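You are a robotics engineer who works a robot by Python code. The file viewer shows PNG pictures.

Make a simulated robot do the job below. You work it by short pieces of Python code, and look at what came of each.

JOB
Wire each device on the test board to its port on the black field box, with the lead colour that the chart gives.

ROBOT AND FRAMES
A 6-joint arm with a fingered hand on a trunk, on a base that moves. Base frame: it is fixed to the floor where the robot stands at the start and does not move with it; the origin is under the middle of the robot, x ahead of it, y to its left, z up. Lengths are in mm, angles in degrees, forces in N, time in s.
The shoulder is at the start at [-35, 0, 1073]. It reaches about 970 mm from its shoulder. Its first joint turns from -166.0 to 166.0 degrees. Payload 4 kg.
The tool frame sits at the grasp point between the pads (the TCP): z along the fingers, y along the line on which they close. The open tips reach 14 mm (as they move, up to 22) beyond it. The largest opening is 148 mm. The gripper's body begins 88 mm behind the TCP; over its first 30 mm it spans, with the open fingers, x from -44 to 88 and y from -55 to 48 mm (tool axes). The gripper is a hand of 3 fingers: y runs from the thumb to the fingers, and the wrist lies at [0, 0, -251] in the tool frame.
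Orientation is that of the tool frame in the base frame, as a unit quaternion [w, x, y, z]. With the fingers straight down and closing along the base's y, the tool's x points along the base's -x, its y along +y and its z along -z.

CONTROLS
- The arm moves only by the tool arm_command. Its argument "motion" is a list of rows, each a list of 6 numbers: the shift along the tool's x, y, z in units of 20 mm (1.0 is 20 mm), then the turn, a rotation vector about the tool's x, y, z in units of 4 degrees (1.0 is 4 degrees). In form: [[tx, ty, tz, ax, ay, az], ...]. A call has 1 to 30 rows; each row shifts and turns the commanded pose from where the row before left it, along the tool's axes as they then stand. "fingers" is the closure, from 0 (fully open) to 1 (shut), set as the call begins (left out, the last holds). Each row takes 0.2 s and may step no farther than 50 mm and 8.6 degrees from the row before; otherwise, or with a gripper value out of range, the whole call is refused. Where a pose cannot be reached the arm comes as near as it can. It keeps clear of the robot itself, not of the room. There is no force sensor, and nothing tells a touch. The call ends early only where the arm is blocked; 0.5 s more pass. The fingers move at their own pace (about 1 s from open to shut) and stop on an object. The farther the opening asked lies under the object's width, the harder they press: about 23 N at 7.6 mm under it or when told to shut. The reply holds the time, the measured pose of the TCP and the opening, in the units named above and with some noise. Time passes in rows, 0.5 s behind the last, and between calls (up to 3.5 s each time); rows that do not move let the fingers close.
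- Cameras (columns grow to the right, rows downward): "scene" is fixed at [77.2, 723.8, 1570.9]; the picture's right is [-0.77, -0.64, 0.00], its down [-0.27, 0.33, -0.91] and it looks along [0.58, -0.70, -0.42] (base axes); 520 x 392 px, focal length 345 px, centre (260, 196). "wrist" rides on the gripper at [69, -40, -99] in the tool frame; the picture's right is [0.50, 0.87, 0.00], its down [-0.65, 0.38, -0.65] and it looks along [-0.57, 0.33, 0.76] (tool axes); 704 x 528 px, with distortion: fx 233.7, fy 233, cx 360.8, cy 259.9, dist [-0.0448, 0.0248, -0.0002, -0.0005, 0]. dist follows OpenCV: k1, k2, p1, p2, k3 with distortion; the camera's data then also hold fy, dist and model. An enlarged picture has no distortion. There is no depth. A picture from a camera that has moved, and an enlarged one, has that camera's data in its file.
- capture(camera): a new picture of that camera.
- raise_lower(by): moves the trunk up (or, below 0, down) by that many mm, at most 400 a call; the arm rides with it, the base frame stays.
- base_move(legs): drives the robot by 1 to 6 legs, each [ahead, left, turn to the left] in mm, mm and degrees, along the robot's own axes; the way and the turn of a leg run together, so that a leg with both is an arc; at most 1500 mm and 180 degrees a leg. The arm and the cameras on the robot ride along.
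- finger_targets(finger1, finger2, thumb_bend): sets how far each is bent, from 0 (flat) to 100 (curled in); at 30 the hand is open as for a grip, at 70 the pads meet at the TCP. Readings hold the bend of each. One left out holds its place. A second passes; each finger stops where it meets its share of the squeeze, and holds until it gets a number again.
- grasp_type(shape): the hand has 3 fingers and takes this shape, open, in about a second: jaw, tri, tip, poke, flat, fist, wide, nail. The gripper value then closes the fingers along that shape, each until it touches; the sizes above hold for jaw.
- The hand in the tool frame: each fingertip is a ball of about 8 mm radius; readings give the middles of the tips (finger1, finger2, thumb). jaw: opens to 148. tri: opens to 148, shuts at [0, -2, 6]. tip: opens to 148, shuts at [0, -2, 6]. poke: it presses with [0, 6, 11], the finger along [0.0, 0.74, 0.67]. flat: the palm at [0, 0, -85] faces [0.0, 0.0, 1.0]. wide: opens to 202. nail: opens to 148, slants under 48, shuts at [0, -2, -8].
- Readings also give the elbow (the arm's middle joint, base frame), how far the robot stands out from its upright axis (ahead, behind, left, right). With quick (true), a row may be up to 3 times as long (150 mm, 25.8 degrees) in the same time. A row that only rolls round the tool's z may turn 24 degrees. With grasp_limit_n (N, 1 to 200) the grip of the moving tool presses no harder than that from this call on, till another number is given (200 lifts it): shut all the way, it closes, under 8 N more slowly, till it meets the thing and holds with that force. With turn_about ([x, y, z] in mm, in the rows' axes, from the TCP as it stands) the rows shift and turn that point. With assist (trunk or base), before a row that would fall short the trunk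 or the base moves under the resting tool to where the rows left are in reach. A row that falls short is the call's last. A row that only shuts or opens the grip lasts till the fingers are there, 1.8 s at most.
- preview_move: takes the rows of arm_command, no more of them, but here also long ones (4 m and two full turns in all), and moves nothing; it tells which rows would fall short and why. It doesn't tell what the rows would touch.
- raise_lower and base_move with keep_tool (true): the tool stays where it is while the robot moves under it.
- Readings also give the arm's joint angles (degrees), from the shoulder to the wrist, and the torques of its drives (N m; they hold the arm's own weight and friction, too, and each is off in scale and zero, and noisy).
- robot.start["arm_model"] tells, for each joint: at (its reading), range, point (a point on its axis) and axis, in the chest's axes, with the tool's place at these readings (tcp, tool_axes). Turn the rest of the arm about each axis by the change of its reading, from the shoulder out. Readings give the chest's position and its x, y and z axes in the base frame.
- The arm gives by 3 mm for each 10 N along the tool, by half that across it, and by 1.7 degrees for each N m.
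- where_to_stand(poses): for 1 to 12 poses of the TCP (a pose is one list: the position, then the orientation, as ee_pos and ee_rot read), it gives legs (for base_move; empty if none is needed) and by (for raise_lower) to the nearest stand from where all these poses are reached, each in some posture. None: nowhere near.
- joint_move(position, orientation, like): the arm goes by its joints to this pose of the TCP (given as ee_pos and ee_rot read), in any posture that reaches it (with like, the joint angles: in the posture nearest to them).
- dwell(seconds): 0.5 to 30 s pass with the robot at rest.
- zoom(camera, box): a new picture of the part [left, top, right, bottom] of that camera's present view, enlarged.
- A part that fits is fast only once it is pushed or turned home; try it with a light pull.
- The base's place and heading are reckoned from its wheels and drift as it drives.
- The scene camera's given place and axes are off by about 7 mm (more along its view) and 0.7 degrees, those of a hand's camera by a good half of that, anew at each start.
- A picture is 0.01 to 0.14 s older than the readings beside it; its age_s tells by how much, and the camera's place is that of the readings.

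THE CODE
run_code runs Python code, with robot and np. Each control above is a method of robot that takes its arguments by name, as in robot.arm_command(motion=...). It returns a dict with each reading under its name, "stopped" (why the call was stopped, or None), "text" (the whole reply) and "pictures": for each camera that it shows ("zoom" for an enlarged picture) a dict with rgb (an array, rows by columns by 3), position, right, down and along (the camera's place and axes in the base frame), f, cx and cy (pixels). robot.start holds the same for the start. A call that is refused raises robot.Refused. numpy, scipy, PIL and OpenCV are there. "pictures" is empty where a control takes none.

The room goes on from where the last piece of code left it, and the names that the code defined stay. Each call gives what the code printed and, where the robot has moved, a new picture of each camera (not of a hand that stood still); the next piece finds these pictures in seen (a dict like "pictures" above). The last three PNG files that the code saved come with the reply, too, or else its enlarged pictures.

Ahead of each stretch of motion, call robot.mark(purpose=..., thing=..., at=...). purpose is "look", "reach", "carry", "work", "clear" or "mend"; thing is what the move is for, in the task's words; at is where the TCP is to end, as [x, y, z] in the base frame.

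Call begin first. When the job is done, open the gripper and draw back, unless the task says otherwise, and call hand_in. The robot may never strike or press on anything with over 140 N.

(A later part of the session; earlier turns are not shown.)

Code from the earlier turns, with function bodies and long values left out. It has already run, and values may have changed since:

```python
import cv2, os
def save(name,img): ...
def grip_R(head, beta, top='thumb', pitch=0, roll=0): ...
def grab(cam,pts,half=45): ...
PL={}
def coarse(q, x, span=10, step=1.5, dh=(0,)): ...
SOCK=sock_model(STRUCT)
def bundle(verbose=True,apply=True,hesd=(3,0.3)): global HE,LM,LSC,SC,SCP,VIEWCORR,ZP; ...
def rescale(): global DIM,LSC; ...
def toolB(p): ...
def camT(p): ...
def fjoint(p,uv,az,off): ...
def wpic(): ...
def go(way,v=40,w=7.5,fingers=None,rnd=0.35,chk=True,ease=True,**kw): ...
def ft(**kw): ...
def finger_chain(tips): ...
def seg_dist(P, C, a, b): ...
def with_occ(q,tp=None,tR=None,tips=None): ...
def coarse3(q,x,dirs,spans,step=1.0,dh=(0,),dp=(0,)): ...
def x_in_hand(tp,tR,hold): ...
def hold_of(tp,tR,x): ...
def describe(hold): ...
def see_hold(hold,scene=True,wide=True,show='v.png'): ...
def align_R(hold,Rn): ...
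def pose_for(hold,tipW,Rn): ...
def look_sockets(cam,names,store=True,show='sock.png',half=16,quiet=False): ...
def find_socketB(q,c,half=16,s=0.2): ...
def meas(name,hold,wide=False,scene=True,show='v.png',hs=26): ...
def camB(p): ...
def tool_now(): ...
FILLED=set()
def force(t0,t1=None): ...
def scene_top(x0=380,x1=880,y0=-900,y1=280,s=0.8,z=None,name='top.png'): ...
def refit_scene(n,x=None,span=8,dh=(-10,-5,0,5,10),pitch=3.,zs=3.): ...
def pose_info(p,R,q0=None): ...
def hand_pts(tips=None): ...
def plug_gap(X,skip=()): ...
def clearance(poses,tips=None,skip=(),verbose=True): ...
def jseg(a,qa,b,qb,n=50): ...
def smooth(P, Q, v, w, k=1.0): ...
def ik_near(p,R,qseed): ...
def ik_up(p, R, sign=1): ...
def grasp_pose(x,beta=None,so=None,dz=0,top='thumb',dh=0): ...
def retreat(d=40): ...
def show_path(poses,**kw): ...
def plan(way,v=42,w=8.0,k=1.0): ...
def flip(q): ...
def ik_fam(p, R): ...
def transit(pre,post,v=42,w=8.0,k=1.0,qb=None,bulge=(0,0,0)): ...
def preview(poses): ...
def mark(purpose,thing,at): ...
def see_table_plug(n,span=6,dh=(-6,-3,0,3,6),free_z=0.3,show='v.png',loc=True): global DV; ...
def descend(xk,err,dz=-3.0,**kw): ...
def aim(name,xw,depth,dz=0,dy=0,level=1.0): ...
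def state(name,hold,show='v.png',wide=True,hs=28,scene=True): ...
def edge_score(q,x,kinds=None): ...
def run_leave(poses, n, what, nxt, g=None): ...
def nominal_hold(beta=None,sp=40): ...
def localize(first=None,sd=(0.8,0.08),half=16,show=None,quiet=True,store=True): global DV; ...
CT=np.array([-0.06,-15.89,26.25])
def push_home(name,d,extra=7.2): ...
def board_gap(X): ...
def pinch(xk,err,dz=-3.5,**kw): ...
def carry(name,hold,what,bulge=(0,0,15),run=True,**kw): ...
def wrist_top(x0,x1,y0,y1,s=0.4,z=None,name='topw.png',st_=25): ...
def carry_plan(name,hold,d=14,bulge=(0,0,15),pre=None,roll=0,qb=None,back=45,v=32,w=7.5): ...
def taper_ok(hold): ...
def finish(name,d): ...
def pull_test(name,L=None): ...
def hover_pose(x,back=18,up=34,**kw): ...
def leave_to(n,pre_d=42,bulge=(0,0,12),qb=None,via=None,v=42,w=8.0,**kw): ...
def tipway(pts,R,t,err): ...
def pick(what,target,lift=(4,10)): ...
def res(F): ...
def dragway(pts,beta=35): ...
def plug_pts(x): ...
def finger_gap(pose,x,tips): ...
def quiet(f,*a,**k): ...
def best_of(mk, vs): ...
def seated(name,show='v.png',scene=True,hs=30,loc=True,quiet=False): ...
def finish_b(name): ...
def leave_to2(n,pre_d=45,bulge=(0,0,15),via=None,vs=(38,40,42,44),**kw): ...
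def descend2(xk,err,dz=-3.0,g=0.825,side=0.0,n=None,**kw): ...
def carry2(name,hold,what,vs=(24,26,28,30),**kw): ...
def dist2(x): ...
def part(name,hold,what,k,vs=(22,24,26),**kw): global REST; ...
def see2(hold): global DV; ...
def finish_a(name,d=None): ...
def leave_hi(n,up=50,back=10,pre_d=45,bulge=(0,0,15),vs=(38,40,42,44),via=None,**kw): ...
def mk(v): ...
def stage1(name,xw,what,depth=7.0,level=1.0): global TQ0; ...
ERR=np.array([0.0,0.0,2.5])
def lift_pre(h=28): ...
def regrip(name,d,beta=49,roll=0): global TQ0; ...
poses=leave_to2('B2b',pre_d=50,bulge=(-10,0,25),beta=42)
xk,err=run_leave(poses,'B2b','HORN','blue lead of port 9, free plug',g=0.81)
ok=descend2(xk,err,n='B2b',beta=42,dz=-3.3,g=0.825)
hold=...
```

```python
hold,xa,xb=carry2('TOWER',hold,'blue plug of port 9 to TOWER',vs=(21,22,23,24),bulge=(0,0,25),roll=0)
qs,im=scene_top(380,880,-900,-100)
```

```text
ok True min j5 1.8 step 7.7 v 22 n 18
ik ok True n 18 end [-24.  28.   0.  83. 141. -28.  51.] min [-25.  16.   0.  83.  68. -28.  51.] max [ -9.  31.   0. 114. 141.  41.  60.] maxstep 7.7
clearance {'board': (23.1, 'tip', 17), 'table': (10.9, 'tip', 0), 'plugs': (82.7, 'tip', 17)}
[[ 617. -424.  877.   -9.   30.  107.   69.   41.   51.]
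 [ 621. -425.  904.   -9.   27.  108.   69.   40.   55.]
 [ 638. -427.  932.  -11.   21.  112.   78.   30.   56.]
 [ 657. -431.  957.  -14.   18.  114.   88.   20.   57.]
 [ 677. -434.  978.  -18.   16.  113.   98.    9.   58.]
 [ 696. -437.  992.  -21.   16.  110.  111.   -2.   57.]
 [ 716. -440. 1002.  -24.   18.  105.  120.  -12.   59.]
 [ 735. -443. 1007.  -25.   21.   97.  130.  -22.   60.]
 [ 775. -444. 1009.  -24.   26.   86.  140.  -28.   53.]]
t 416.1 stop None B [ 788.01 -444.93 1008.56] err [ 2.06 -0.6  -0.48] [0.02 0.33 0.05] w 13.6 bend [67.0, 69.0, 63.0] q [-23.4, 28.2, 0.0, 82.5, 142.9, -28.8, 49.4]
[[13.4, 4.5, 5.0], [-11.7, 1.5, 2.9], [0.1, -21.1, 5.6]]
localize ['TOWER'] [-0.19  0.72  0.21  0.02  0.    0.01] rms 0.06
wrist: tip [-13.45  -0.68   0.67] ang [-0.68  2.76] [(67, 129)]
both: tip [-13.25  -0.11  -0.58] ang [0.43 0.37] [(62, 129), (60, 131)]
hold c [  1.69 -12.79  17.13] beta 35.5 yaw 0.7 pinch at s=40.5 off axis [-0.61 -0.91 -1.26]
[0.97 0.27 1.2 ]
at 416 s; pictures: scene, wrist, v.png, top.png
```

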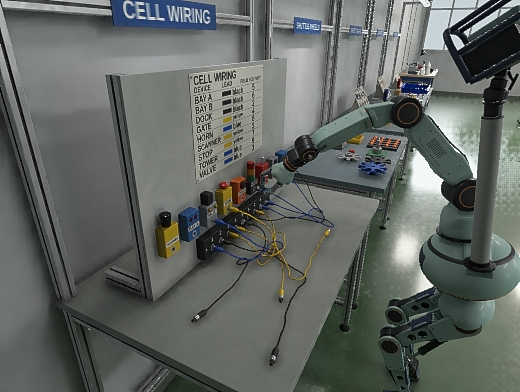

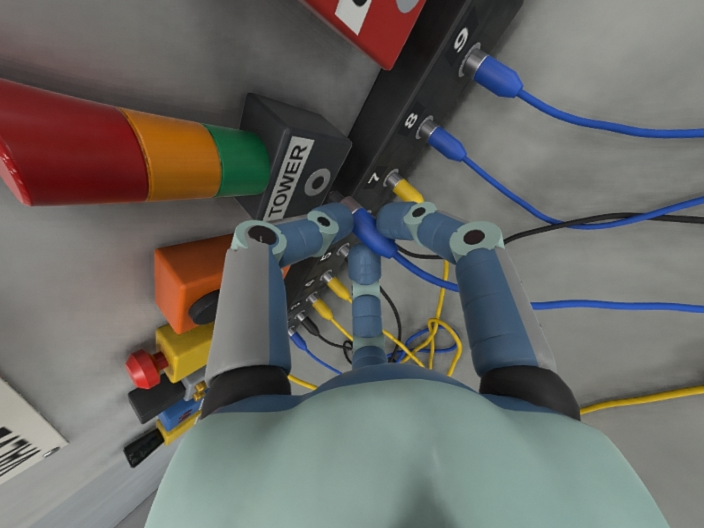

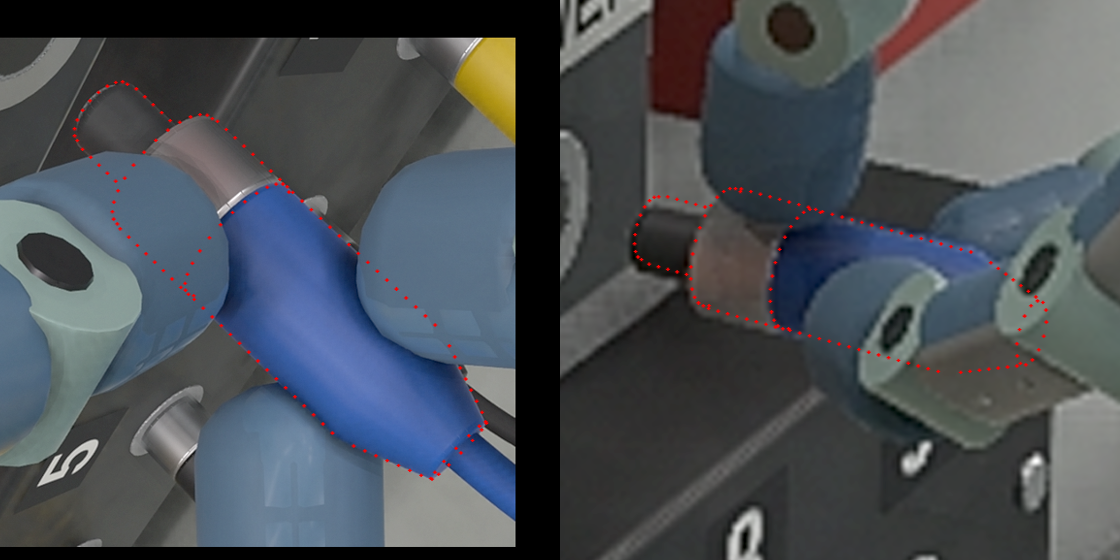

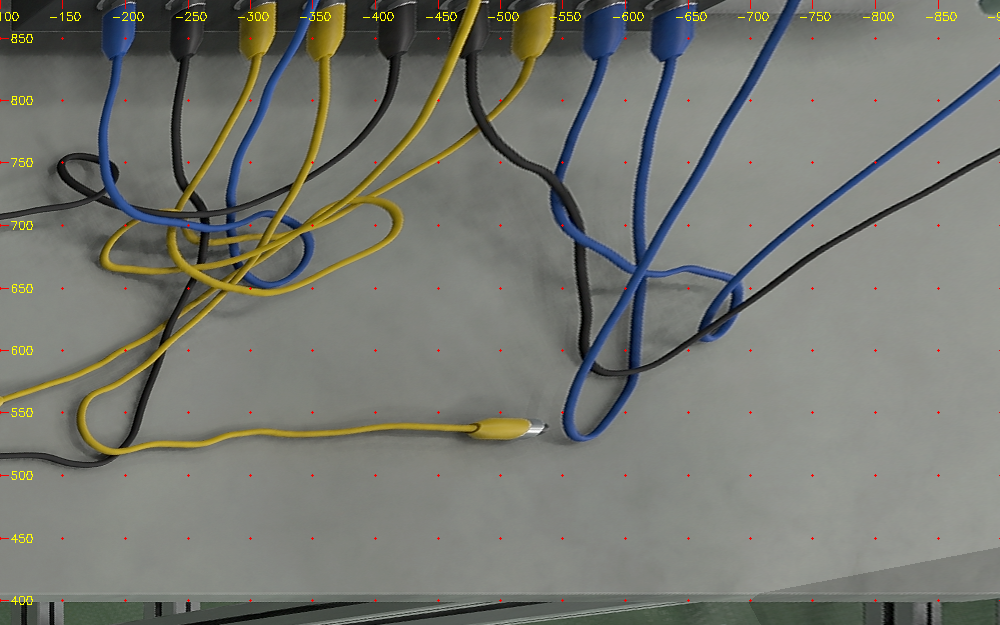

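```python
d,xw,hold=stage1('TOWER',xb,'blue plug into TOWER',depth=9.8,level=0.9)
```

```text
clearance {'board': (5.2, 'tip', 0), 'table': (144.0, 'tip', 0), 'plugs': (82.9, 'tip', 0)}
t 418.0 stop None B [ 808.51 -444.87 1011.36] err [-0.53 -0.93  1.5 ] [ 0.06  0.02 -0.15] w 15.3 bend [66.0, 69.0, 63.0] q [-22.8, 31.2, 0.0, 76.6, 146.1, -31.1, 45.8]
no sockets
SEATED depth 5.4 (scan 5.7) off [-0.04  0.06] ang [-0.12  1.03] [(53, 129), (42, 131)] force [ 6.28 -0.19  0.53] tool err [-1.16  0.17  2.01]
hold c [  1.37 -10.09  17.14] beta 37.4 yaw -0.4 pinch at s=39.7 off axis [-0.71 -0.67 -0.88]
tips [[13.5, 5.4, 4.2], [-11.9, 4.4, 4.4], [0.1, -21.1, 5.6]] [66.0, 69.0, 63.0]
at 418 s; pictures: scene, wrist, v.png
```

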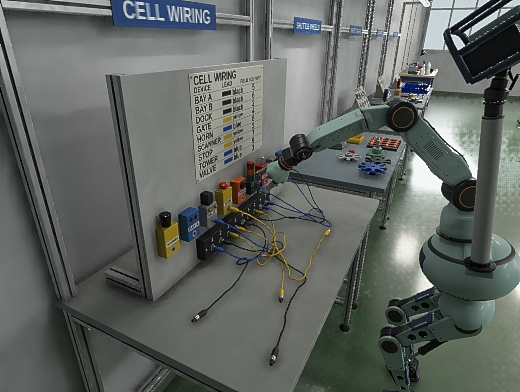

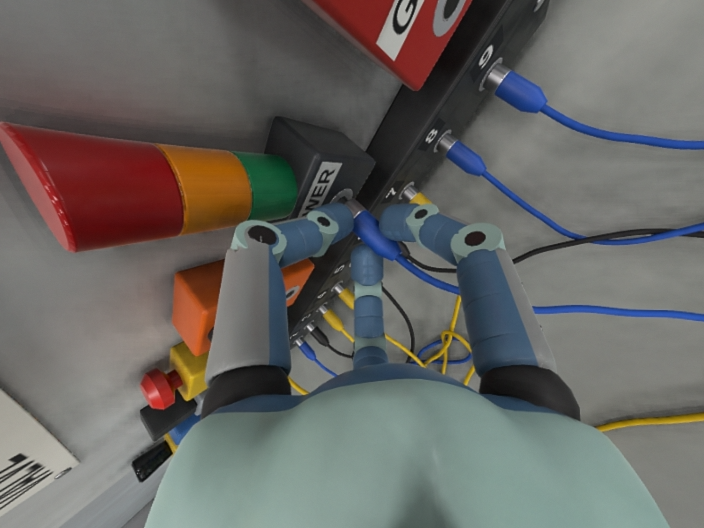

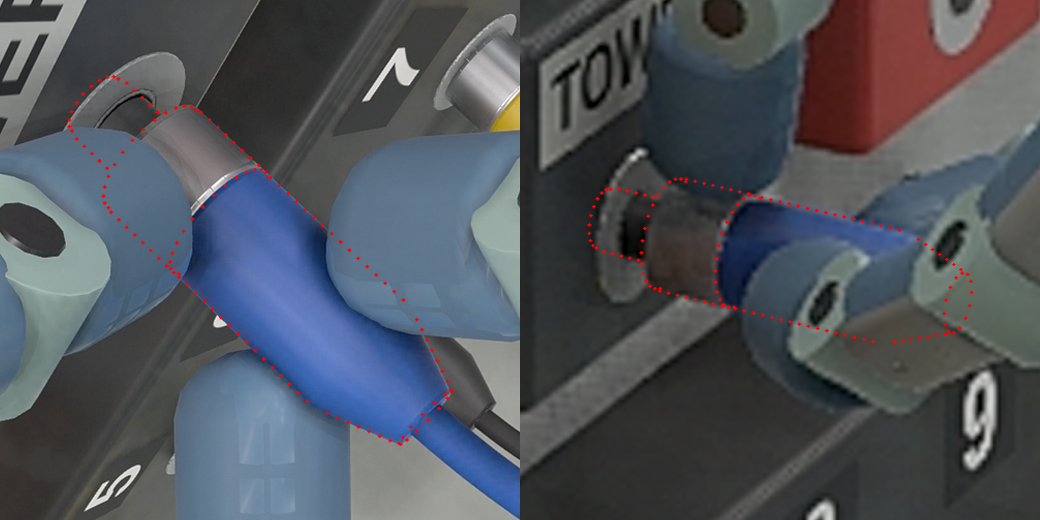

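```python
d,xw,hold=regrip('TOWER',4.8,roll=0)
```

```text
t 419.6 stop None B [ 797.32 -445.46 1008.86] err [ 1.76 -0.1   1.13] [0.07 0.13 0.1 ] w 31.0 bend [62.0, 62.0, 61.0] q [-24.1, 27.4, 0.0, 89.9, 106.8, -21.0, 85.0]
no sockets
SEATED depth 4.9 (scan 4.8) off [0.06 0.26] ang [0.35 4.04] [(57, 127), (79, 131)] force [0. 0. 0.] tool err [1.77 0.75 2.56]
hold c [  0.79 -13.98  25.79] beta 44.8 yaw -0.3 pinch at s=51.6 off axis [-0.27  2.65  2.66]
tips [[20.1, 11.1, 6.1], [-18.7, 11.1, 6.2], [0.0, -23.1, 5.2]] [62.0, 62.0, 61.0]
at 420 s; pictures: scene, wrist, v0.png
```

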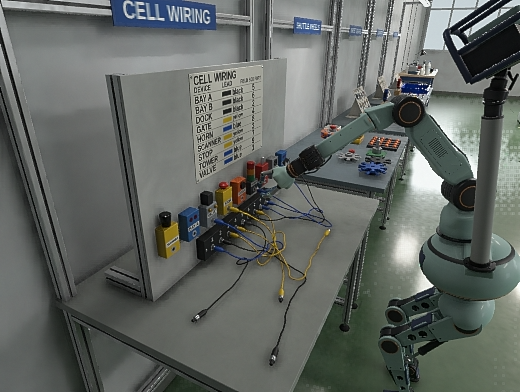

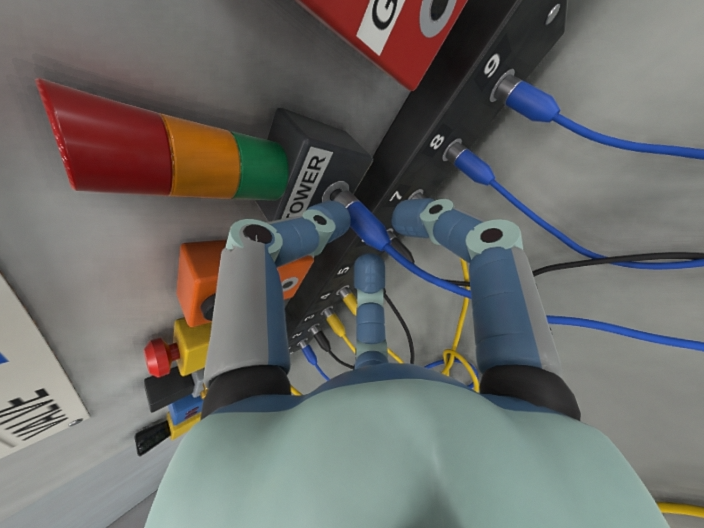

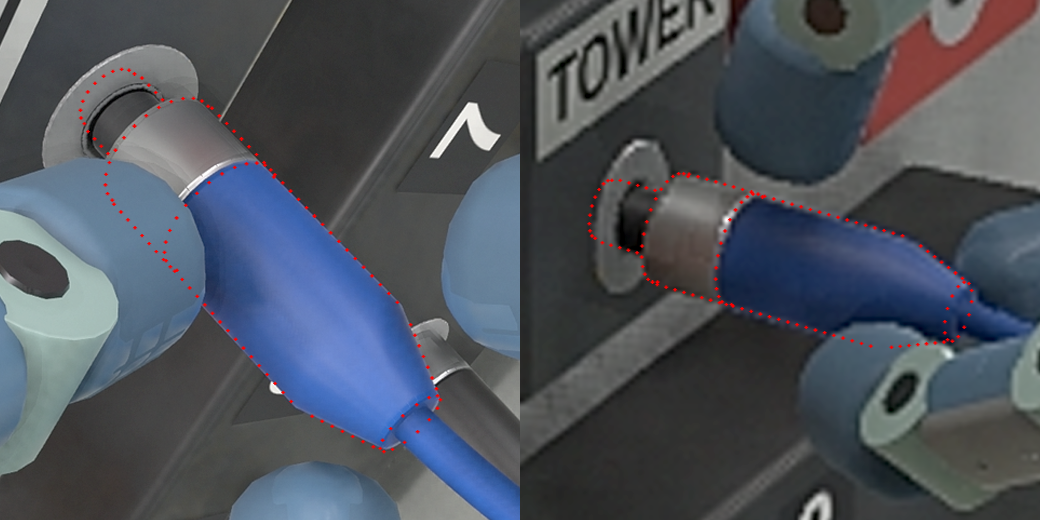

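```python
d,xw,hold=finish_a('TOWER',4.7)
if d>9.3: d,xw,hold=pull_test('TOWER',L=8.5)
```

```text
t 420.9 bend [70.0, 70.0, 66.0] w 8.4 tips [[10.9, 5.1, 1.9], [-10.1, 3.8, 0.9], [-0.5, -15.5, 5.6]] None
no sockets
SEATED depth 5.5 (scan 5.6) off [ 0.07 -0.11] ang [ 0.61 -1.65] [(43, 125), (49, 131)] force [ 1.27  0.32 -1.35] tool err [1.88 0.31 3.01]
hold c [  0.41 -15.13  25.38] beta 50.6 yaw -0.6 pinch at s=51.0 off axis [-0.33 -0.08 -0.07]
tips [[10.9, 5.1, 1.9], [-10.1, 3.8, 0.9], [-0.5, -15.5, 5.6]] [70.0, 70.0, 66.0]
taper 51.0 0.1 -0.3
t 422.3 stop None B [ 804.02 -445.72 1010.96] err [-4.14 -0.36  3.23] [-0.09  0.33  0.11] w 10.3 bend [69.0, 70.0, 66.0] q [-23.7, 28.6, 0.0, 87.6, 110.4, -21.2, 81.0]
no sockets
SEATED depth 10.2 (scan 10.1) off [ 0.39 -0.37] ang [ 2.48 -2.07] [(38, 125), (32, 131)] force [11.67  0.26 -0.57] tool err [-2.95  1.08  1.34]
hold c [  1.51 -14.41  22.03] beta 50.8 yaw -2.4 pinch at s=48.2 off axis [-1.9   1.94  1.48]
tips [[11.1, 6.0, 2.3], [-9.5, 4.7, 1.1], [0.4, -16.9, 6.2]] [69.0, 70.0, 66.0]
t 423.2 stop None B [ 802.83 -445.56 1009.26] err [ 3.17 -0.2   1.53] [-0.01  0.07  0.06] w 9.4 bend [70.0, 70.0, 66.0] q [-23.9, 28.0, 0.0, 88.9, 107.8, -20.9, 83.6]
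no sockets
SEATED depth 11.4 (scan 10.9) off [0.76 0.33] ang [4.22 1.87] [(23, 127), (35, 131)] force [-3.14 -1.23 -1.07] tool err [ 4.06 -0.59  1.73]
hold c [  0.12 -15.19  24.82] beta 47.2 yaw -4.1 pinch at s=49.8 off axis [-2.05 -0.61 -0.77]
tips [[10.9, 4.6, 2.4], [-10.5, 4.2, 2.1], [0.0, -15.4, 7.3]] [70.0, 70.0, 66.0]
at 423 s; pictures: scene, wrist, v1.png, v0.png, v.png
```

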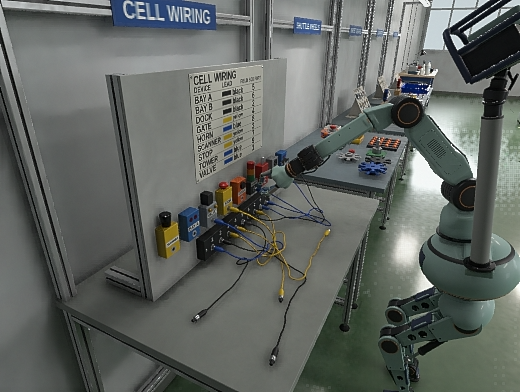

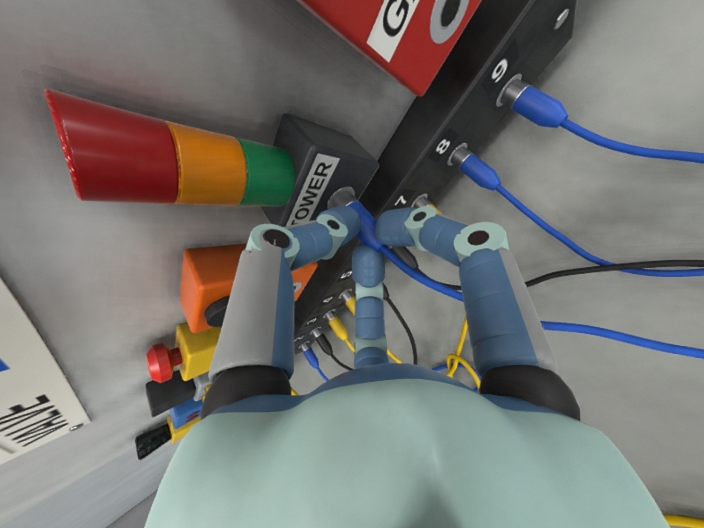

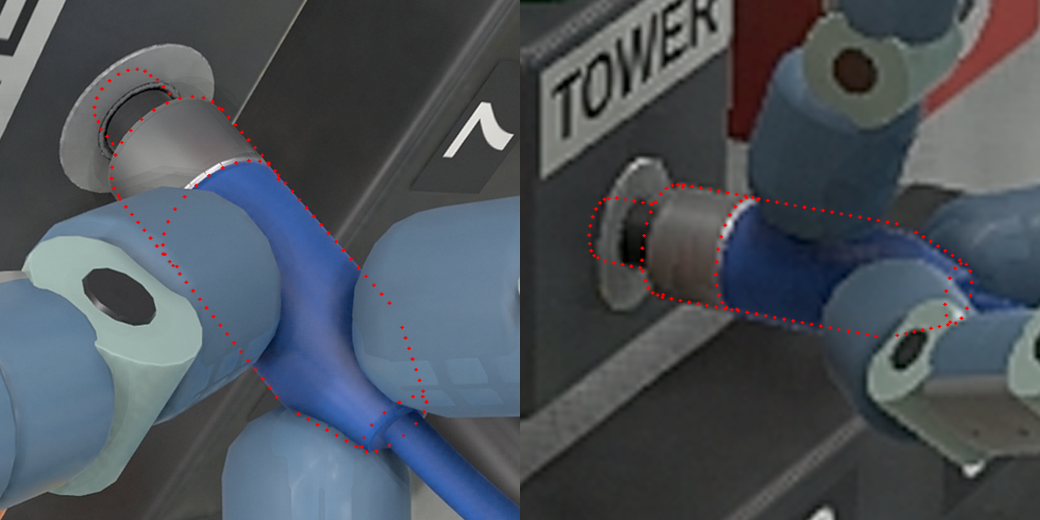

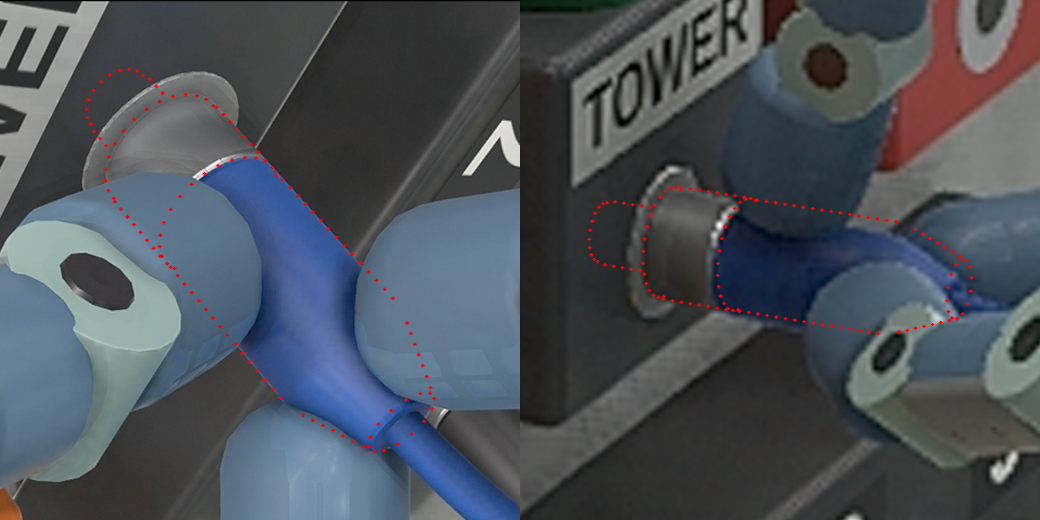

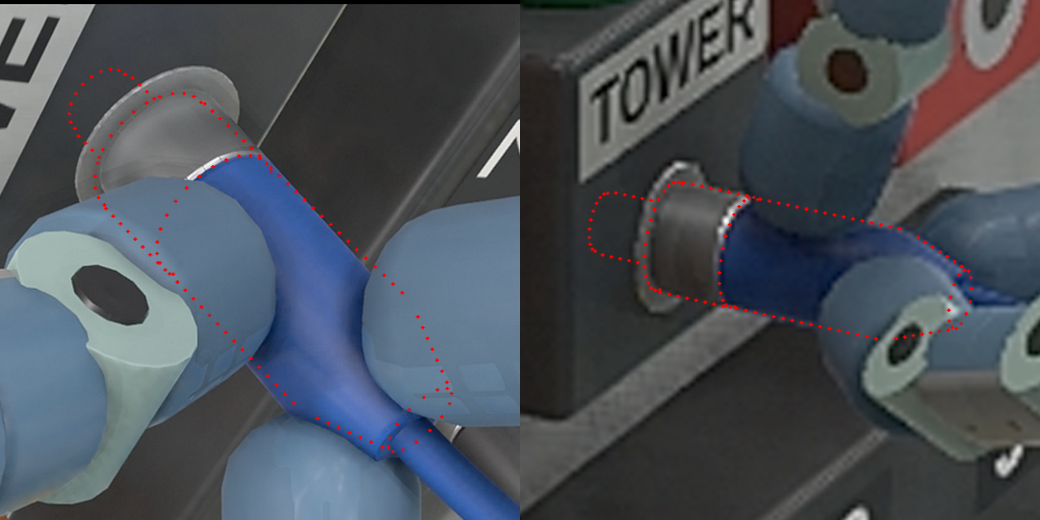

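```python
FILLED.add('TOWER')
qs,im=scene_top(480,880,-520,-60,s=0.36)
q=camB(grab('scene',[np.array([680,-290,870.])],half=150)[0]);save('v.png',cv2.resize(q['rgb'],None,fx=2.2,fy=2.2,interpolation=cv2.INTER_CUBIC))
```

```text
at 423 s; pictures: top.png, v.png
```

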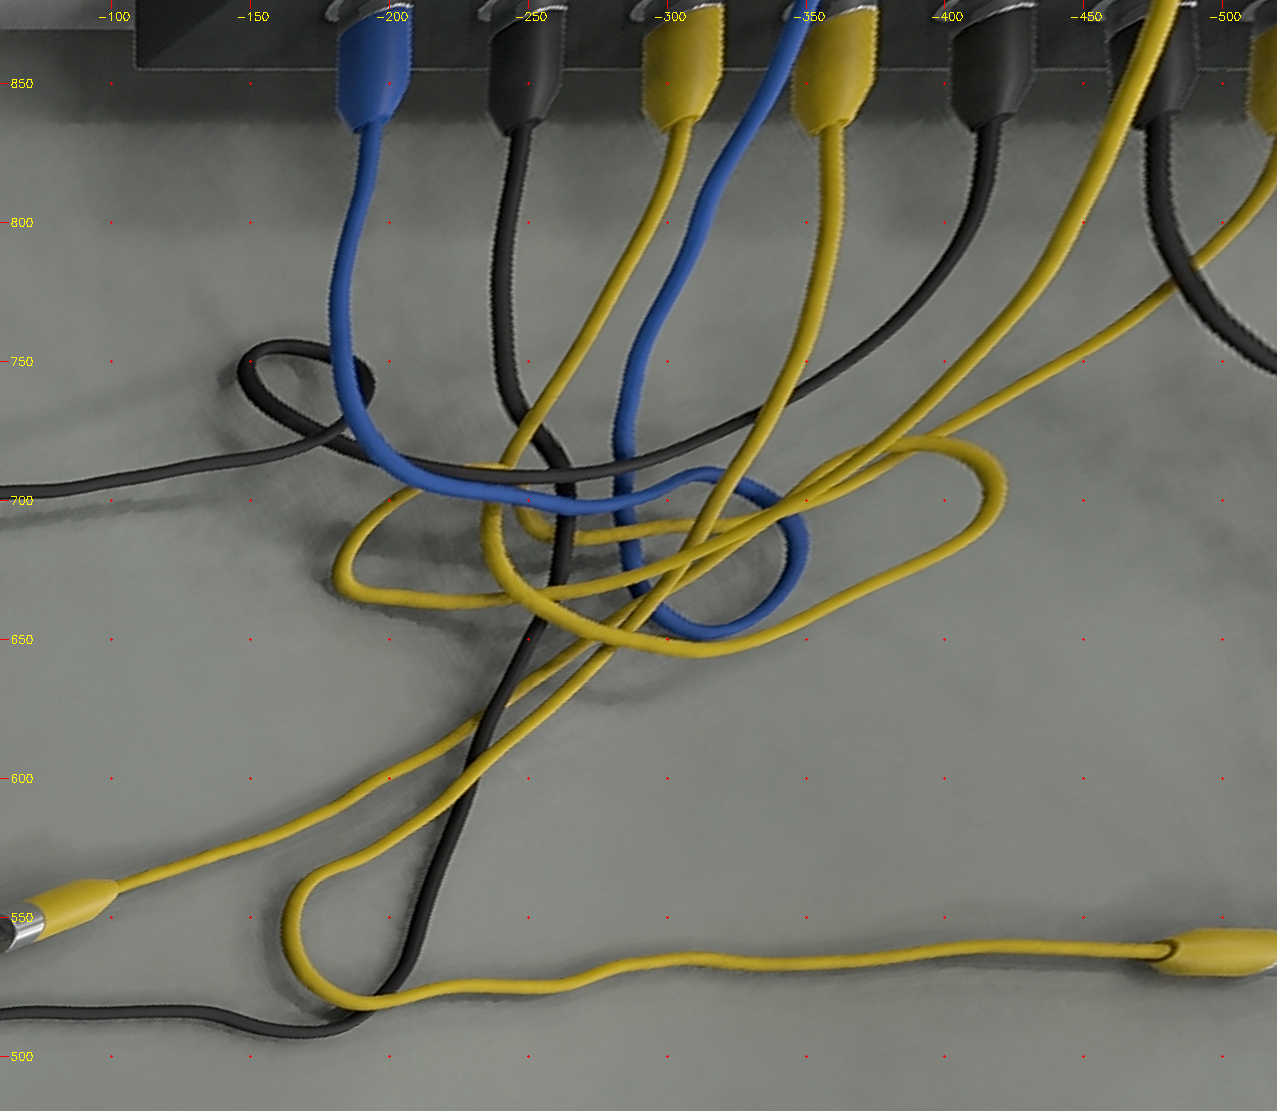

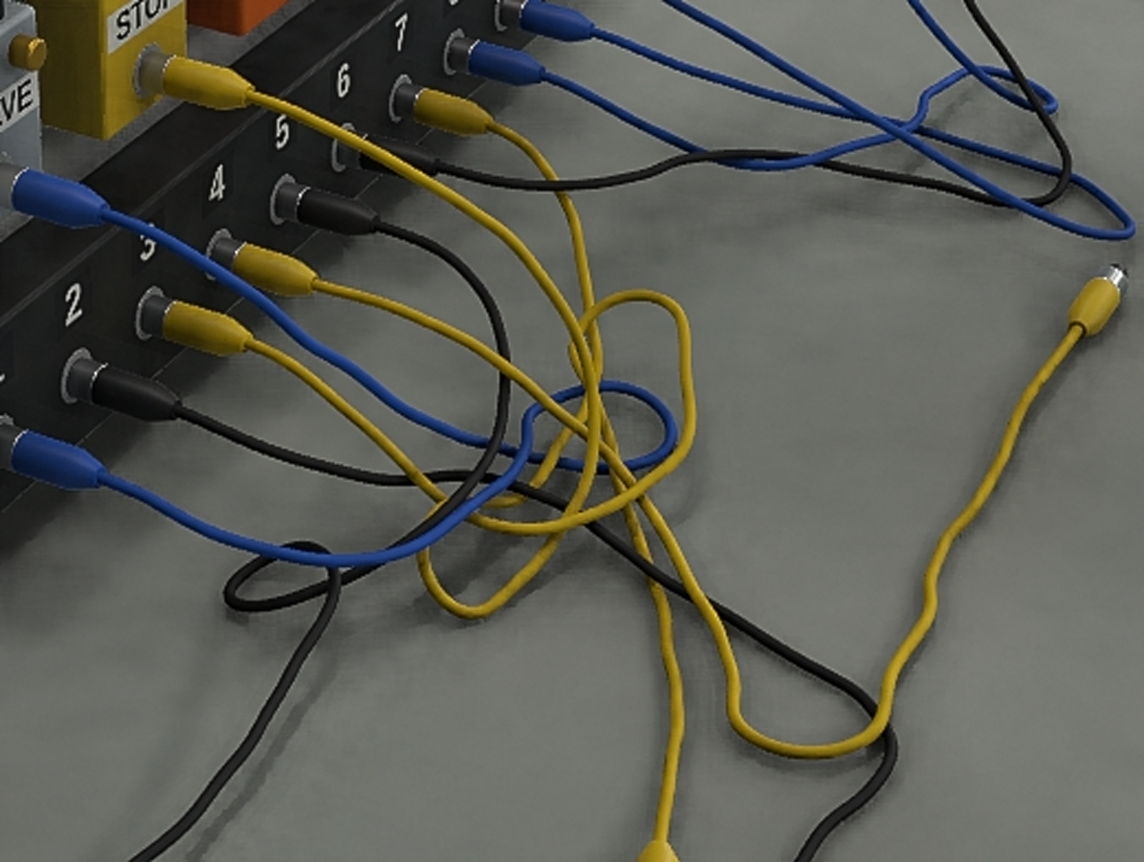

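```python
refit_scene('Y3a')
pg,Rg=grasp_pose(PL['Y3a'],beta=42);print(pg,ik_fam(pg,Rg))
poses=leave_to2('Y3a',pre_d=50,bulge=(0,10,35),beta=42)
```

```text
Y3a [ 536.88 -511.8   855.17  -91.04    0.01] [(90, 117)]
[ 537.2  -494.18  867.19] (array([-37.73,  39.81,   0.  ,  92.57, 141.51, -74.9 , 151.79]), True)
ok True min j5 2.5 step 4.9 v 38 n 17
ik ok True n 17 end [-39.  38.   0.  90. 143. -79. 150.] min [-40.  18.   0.  89. 106. -80.  84.] max [-24.  38.   0.  98. 143. -21. 150.] maxstep 4.9
clearance {'board': (13.7, 'tip', 0), 'table': (32.7, 'tip', 16), 'plugs': (82.5, 'tip', 0)}
[[ 800. -445. 1008.  -24.   28.   90.  106.  -21.   86.]
 [ 758. -445. 1042.  -27.   20.   96.  109.  -25.   87.]
 [ 720. -445. 1041.  -31.   19.   98.  115.  -34.   96.]
 [ 686. -445. 1032.  -34.   18.   98.  120.  -43.  106.]
 [ 652. -448. 1016.  -37.   20.   98.  126.  -52.  116.]
 [ 619. -452.  994.  -39.   23.   96.  131.  -60.  126.]
 [ 586. -459.  965.  -40.   27.   94.  136.  -69.  135.]
 [ 556. -466.  934.  -40.   33.   91.  141.  -77.  144.]
 [ 538. -476.  897.  -39.   38.   90.  143.  -79.  150.]]
at 423 s; pictures: 2733_zoom.png
```

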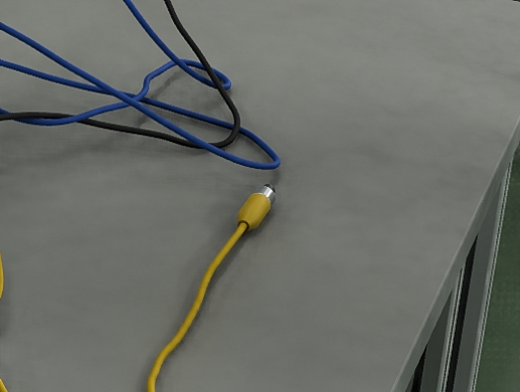

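```python
xk,err=run_leave(poses,'Y3a','TOWER','yellow lead of port 4, free plug',g=0.81)
ok=descend2(xk,err,n='Y3a',beta=42,dz=-3.3,g=0.825);print(ok)
if ok: hold,xw=pick('yellow plug of port 4 to GATE','GATE')
```

```text
t 427.7 stop None B [ 540.66 -476.7   898.46] err [ 3.13 -0.52  1.77] [ 0.06 -0.04 -0.02] w 27.2 bend [63.0, 63.0, 63.0] q [-39.1, 38.3, 0.0, 89.3, 142.9, -79.3, 149.7]
[[18.8, 11.4, 5.7], [-18.8, 10.9, 5.7], [1.1, -23.0, 6.5]]
Y3a [ 536.65 -510.49  855.87  -90.92   -0.02] [(88, 129)] moved [-0.23  1.3   0.7   0.12 -0.03] tool err [ 0.55 -0.01  2.53]
t 429.2 stop None B [ 537.56 -492.51  864.16] err [ 1.17 -0.13  2.8 ] [ 0.05 -0.15 -0.1 ] w 26.6 bend [64.0, 64.0, 62.0] q [-37.6, 40.2, 0.0, 92.0, 141.4, -74.7, 151.7]
[[16.3, 7.7, 5.3], [-17.6, 8.8, 4.5], [-0.4, -21.2, 6.3]] [array([ 521.6, -490.2,  856.8]), array([ 555.5, -489.4,  856.7])] [ 1.43 -0.29  4.54]
Y3a [ 537.44 -511.76  856.38  -91.21    0.25] [(88, 129)] moved [ 0.79 -1.27  0.51 -0.29  0.27] tool err [ 1.43 -0.29  4.54]
hold c [ 0.07 -7.89 19.84] beta 41.6 yaw 0.2 pinch at s=42.0 off axis [-0.64 -0.31 -0.35]
True
t 430.2 bend [68.0, 67.0, 62.0] w 13.7 tips [[14.1, 5.2, 4.2], [-13.4, 4.7, 3.7], [-0.7, -20.9, 5.1]] None
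t 431.1 stop None B [ 537.99 -493.32  873.36] err [ 1.6  -0.95  2.  ] [ 0.05 -0.11  0.  ] w 14.3 bend [67.0, 67.0, 62.0] q [-37.6, 39.3, 0.0, 92.2, 141.6, -75.4, 151.1]
t 432.0 bend [69.0, 69.0, 64.0] w 11.2 tips [[12.9, 3.2, 3.4], [-13.0, 1.4, 3.3], [0.8, -21.2, 5.7]] None
plug [ 537.33 -515.28  869.15  -91.39    1.32] [(63, 129)]
hold c [  0.25 -13.41  18.14] beta 40.6 yaw 0.3 pinch at s=41.6 off axis [-0.16 -0.66 -0.76]
at 432 s; pictures: scene, wrist, v.png
```

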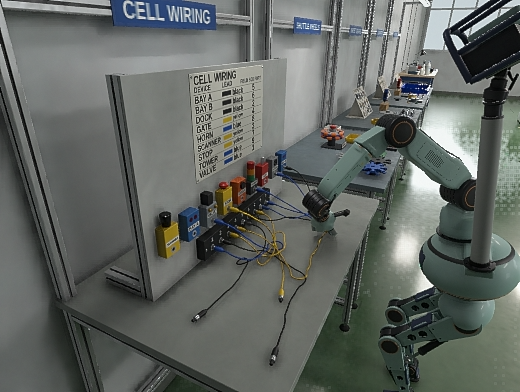

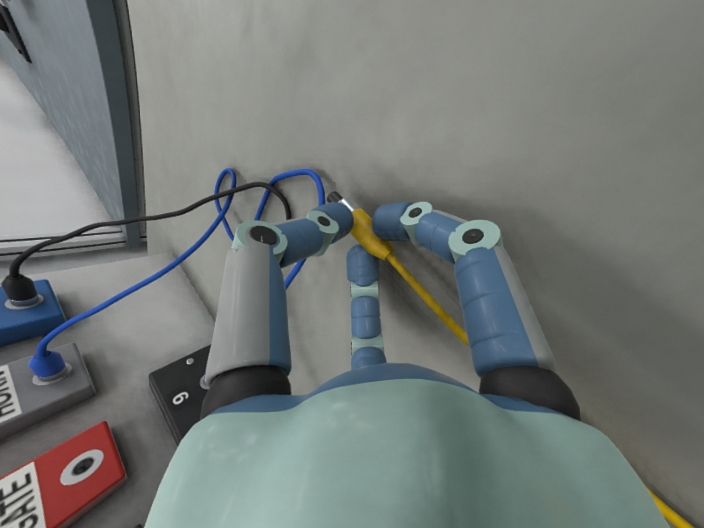

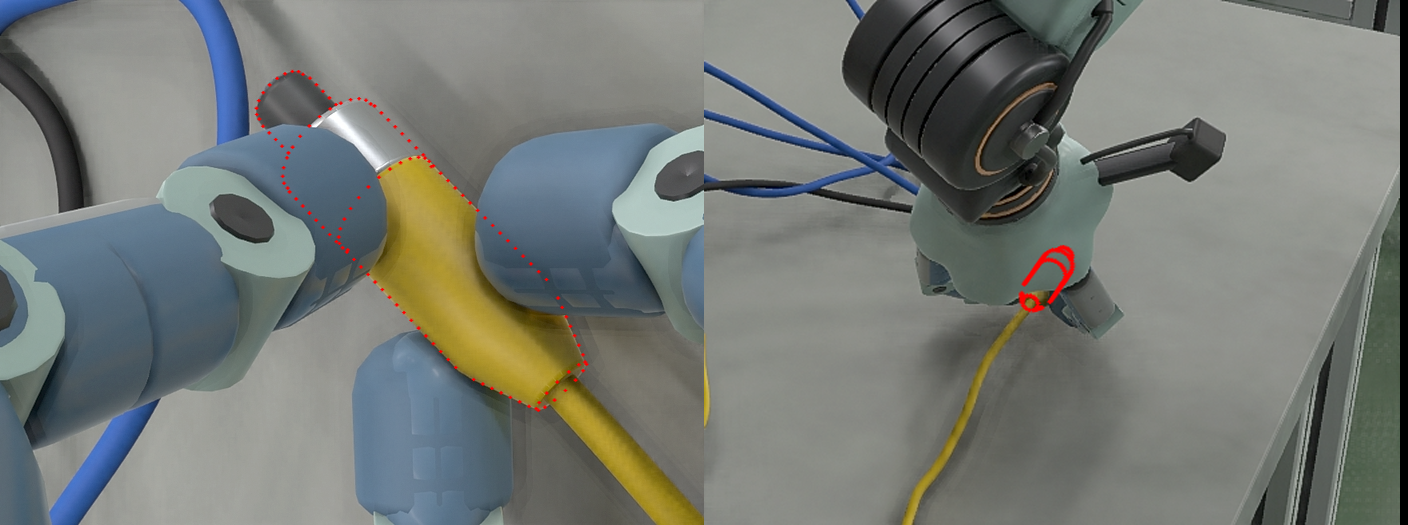

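```python
def carry_plan(name,hold,d=14,bulge=(0,0,15),pre=None,roll=0,qb=None,back=45,v=32,w=7.5,up=None):
    b=np.degrees(np.arctan2(hold[1][2],-hold[1][1]))
    pi,Ri=pose_for(hold,SOCK[name]-[d,0,0],grip_R(0,b,roll=roll));pi=pi-ERR
    if up is None: up=10 if name.isdigit() else 0
    return transit(pre or [],[(pi+[-back,0,up],Ri),(pi,Ri)],bulge=bulge,v=v,w=w,qb=qb)
LIFT=np.array([0.,0,40])
for roll in (0,-6):
    print('roll',roll)
    Rn=grip_R(0,49,roll=roll);print(ik_fam(SOCK['GATE']+[-15,0,0]-Rn@CT-ERR,Rn))
    try:
        ps=carry('GATE',hold,'',bulge=(-10,-15,50),run=False,roll=roll,v=24,w=7.,up=4)
    except Exception as e: print(e)
```

```text
roll 0
(array([-13.65,  22.74,   0.  ,  97.85,  96.91, -11.48,  89.92]), True)
ik ok True n 20 end [-13.  23.   0.  93. 146. -18.  41.] min [-38.  12.   0.  92. 136. -77.  41.] max [-13.  39.   0. 105. 146. -16. 151.] maxstep 7.6
clearance {'board': (24.2, 'tip', 19), 'table': (12.2, 'tip', 0), 'plugs': (57.6, 'j3', 19)}
[[ 536. -492.  876.  -38.   39.   92.  142.  -76.  151.]
 [ 539. -494.  905.  -38.   35.   93.  142.  -77.  148.]
 [ 558. -505.  943.  -36.   27.   97.  141.  -71.  137.]
 [ 583. -517.  974.  -32.   20.  101.  140.  -62.  124.]
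 [ 609. -528.  999.  -29.   15.  103.  140.  -53.  110.]
 [ 637. -536. 1015.  -25.   12.  105.  139.  -44.   97.]
 [ 667. -541. 1021.  -22.   12.  105.  138.  -36.   83.]
 [ 697. -544. 1020.  -19.   13.  105.  137.  -27.   70.]
 [ 729. -545. 1014.  -16.   16.  103.  136.  -19.   57.]
 [ 774. -545. 1009.  -14.   21.   96.  143.  -17.   44.]]
roll -6
(array([-15.62,  23.43,   0.  ,  96.93,  97.39, -17.12,  85.89]), True)
ik ok True n 19 end [-15.  23.   0.  92. 134. -22.  50.] min [-38.  13.   0.  92. 126. -77.  50.] max [-15.  39.   0. 105. 142. -22. 151.] maxstep 7.1
clearance {'board': (24.2, 'tip', 18), 'table': (12.4, 'tip', 0), 'plugs': (57.4, 'j3', 18)}
[[ 536. -492.  876.  -38.   39.   92.  142.  -76.  151.]
 [ 539. -494.  907.  -38.   35.   93.  142.  -77.  148.]
 [ 561. -506.  946.  -36.   27.   97.  140.  -71.  137.]
 [ 587. -519.  979.  -33.   20.  101.  137.  -62.  123.]
 [ 616. -530. 1004.  -30.   15.  104.  135.  -54.  110.]
 [ 646. -537. 1018.  -26.   13.  105.  132.  -45.   97.]
 [ 678. -542. 1022.  -23.   13.  105.  130.  -37.   84.]
 [ 710. -544. 1018.  -20.   15.  104.  127.  -28.   71.]
 [ 749. -545. 1011.  -17.   19.  100.  127.  -22.   58.]
 [ 785. -545. 1008.  -15.   23.   92.  134.  -22.   50.]]
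at 432 s; pictures: none, as the robot has not moved
```

```python
hold,xa,xb=carry2('GATE',hold,'yellow plug of port 4 to GATE',vs=(23,24,25),bulge=(-10,-15,50),roll=-5,up=4)
LIFT=np.array([0.,0,28])
qs,im=scene_top(380,880,-900,200)
```

```text
ok True min j5 2.5 step 6.8 v 23 n 20
ik ok True n 20 end [-15.  23.   0.  92. 135. -21.  49.] min [-38.  13.   0.  92. 127. -77.  49.] max [-15.  39.   0. 105. 142. -21. 151.] maxstep 6.8
clearance {'board': (24.2, 'tip', 19), 'table': (12.2, 'tip', 0), 'plugs': (57.4, 'j3', 19)}
[[ 536. -492.  876.  -38.   39.   92.  142.  -76.  151.]
 [ 538. -494.  905.  -38.   35.   93.  142.  -77.  149.]
 [ 558. -505.  943.  -36.   28.   97.  140.  -71.  138.]
 [ 583. -517.  975.  -33.   21.  101.  138.  -63.  125.]
 [ 610. -528.  999.  -30.   16.  103.  136.  -55.  112.]
 [ 638. -536. 1015.  -27.   13.  105.  134.  -47.  100.]
 [ 667. -541. 1021.  -24.   13.  105.  131.  -39.   88.]
 [ 698. -543. 1020.  -21.   14.  104.  129.  -31.   75.]
 [ 729. -544. 1014.  -18.   16.  103.  127.  -23.   64.]
 [ 774. -545. 1009.  -15.   22.   95.  133.  -21.   51.]]
t 436.4 stop None B [ 787.2  -544.63 1008.76] err [2.19 0.12 1.24] [ 0.17 -0.23  0.1 ] w 11.4 bend [69.0, 69.0, 62.0] q [-15.0, 23.4, 0.0, 91.9, 135.9, -21.3, 48.1]
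[[12.3, 2.4, 2.7], [-13.0, 1.4, 3.3], [0.8, -21.2, 5.7]]
localize ['GATE'] [ 0.03  0.2   0.12  0.01 -0.    0.  ] rms 0.02
wrist: tip [-13.6    0.08   0.46] ang [-0.82  3.02] [(61, 129)]
both: tip [-12.83   0.9   -1.62] ang [-0.17  0.88] [(56, 129), (71, 131)]
hold c [  0.25 -13.29  18.21] beta 38.0 yaw 1.6 pinch at s=41.3 off axis [-0.   -1.63 -2.08]
[0.44 0.28 1.92]
at 436 s; pictures: scene, wrist, v.png, top.png
```

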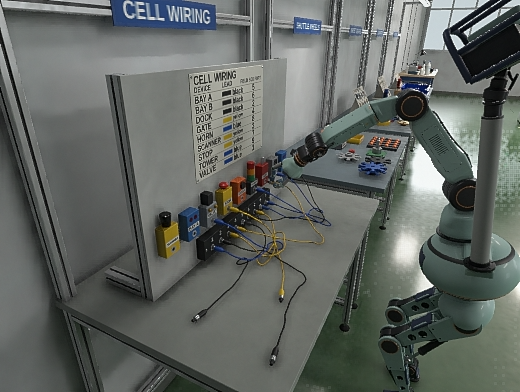

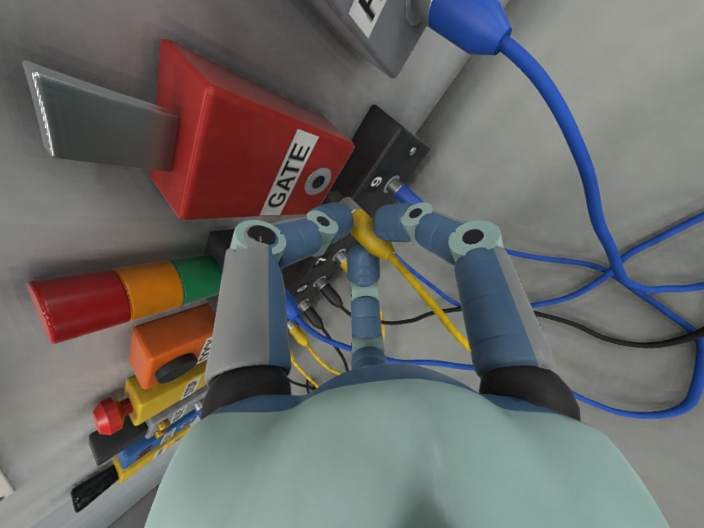

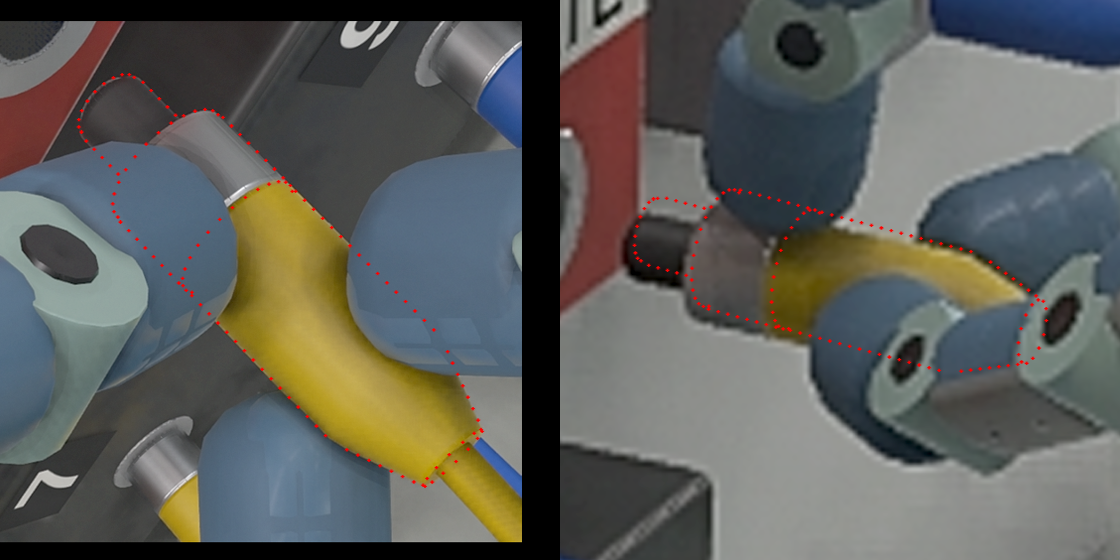

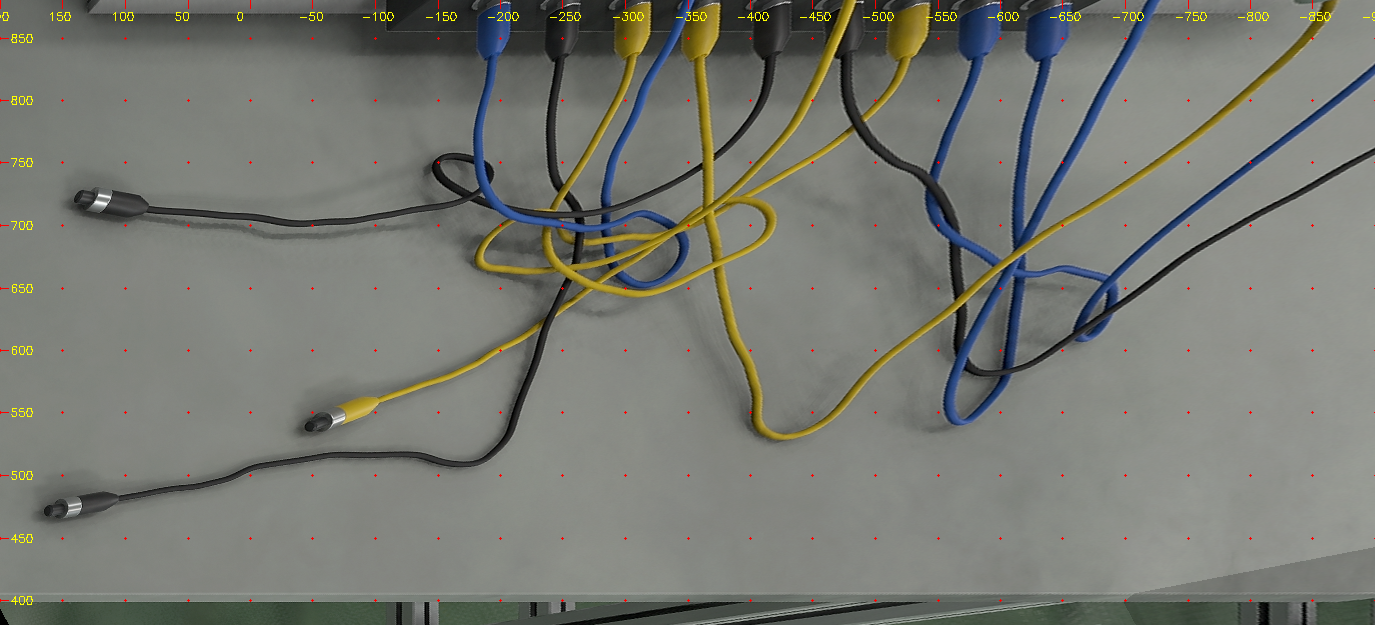

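```python
d,xw,hold=stage1('GATE',xb,'yellow plug into GATE',depth=9.8,level=0.9)
```

```text
clearance {'board': (6.7, 'tip', 0), 'table': (146.0, 'tip', 0), 'plugs': (50.9, 'j2', 0)}
t 438.5 stop None B [ 807.27 -546.01 1011.46] err [-0.43 -0.25  1.72] [ 0.21  0.08 -0.12] w 13.3 bend [68.0, 68.0, 62.0] q [-14.3, 26.3, 0.0, 85.6, 144.1, -24.2, 39.2]
no sockets
SEATED depth 6.0 (scan 6.3) off [0.12 0.  ] ang [1.7  0.29] [(39, 129), (52, 131)] force [6.24 0.34 0.81] tool err [-0.26 -0.32  2.83]
hold c [ -0.8  -10.08  18.4 ] beta 39.5 yaw -1.2 pinch at s=41.3 off axis [-0.   -0.94 -1.14]
tips [[11.8, 4.7, 4.4], [-12.5, 6.1, 3.0], [-0.2, -20.8, 4.8]] [68.0, 68.0, 62.0]
at 438 s; pictures: scene, wrist, v.png
```

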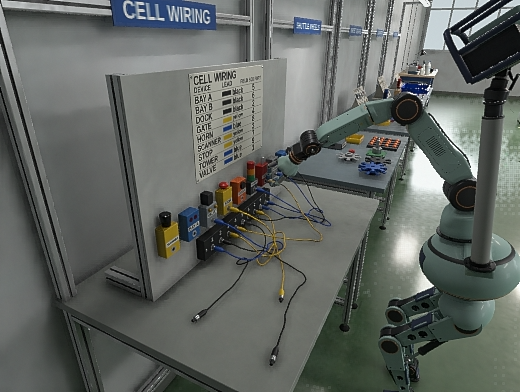

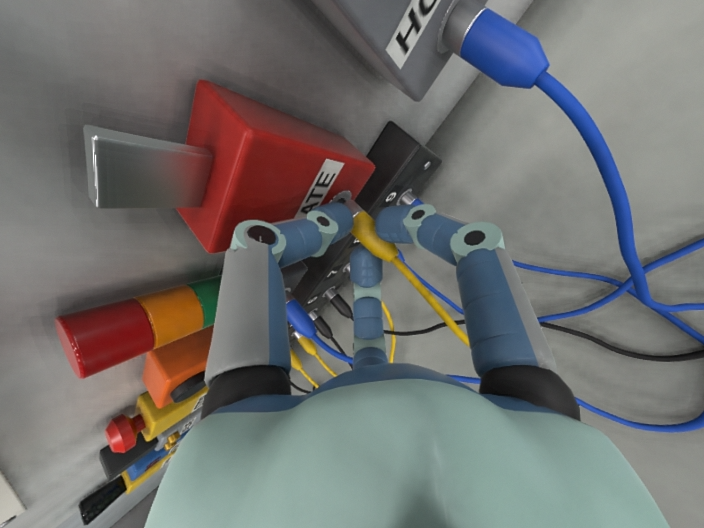

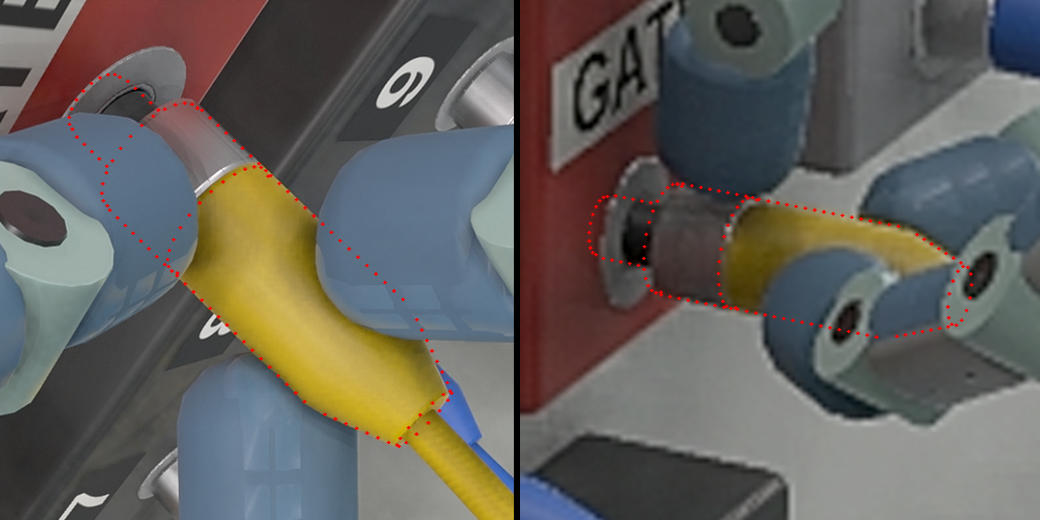

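```python
d,xw,hold=regrip('GATE',4.8,roll=-5)
```

```text
t 440.1 stop None B [ 797.02 -544.66 1008.26] err [1.46 0.25 0.55] [ 0.1  -0.04  0.35] w 30.9 bend [62.0, 62.0, 61.0] q [-15.1, 23.4, 0.0, 96.7, 98.6, -15.8, 85.0]
localize ['BAY A'] [ 0.24 -0.05 -0.04 -0.01 -0.   -0.02] rms 0.02
SEATED depth 4.5 (scan 4.9) off [-0.01  0.17] ang [-0.9   3.07] [(41, 127), (92, 131)] force [0. 0. 0.] tool err [1.22 2.01 2.04]
hold c [  1.74 -14.48  25.51] beta 46.0 yaw 1.4 pinch at s=51.7 off axis [-1.36  3.53  3.46]
tips [[18.8, 11.1, 6.0], [-19.6, 11.1, 6.3], [-0.8, -23.3, 5.4]] [62.0, 62.0, 61.0]
at 440 s; pictures: scene, wrist, v0.png
```

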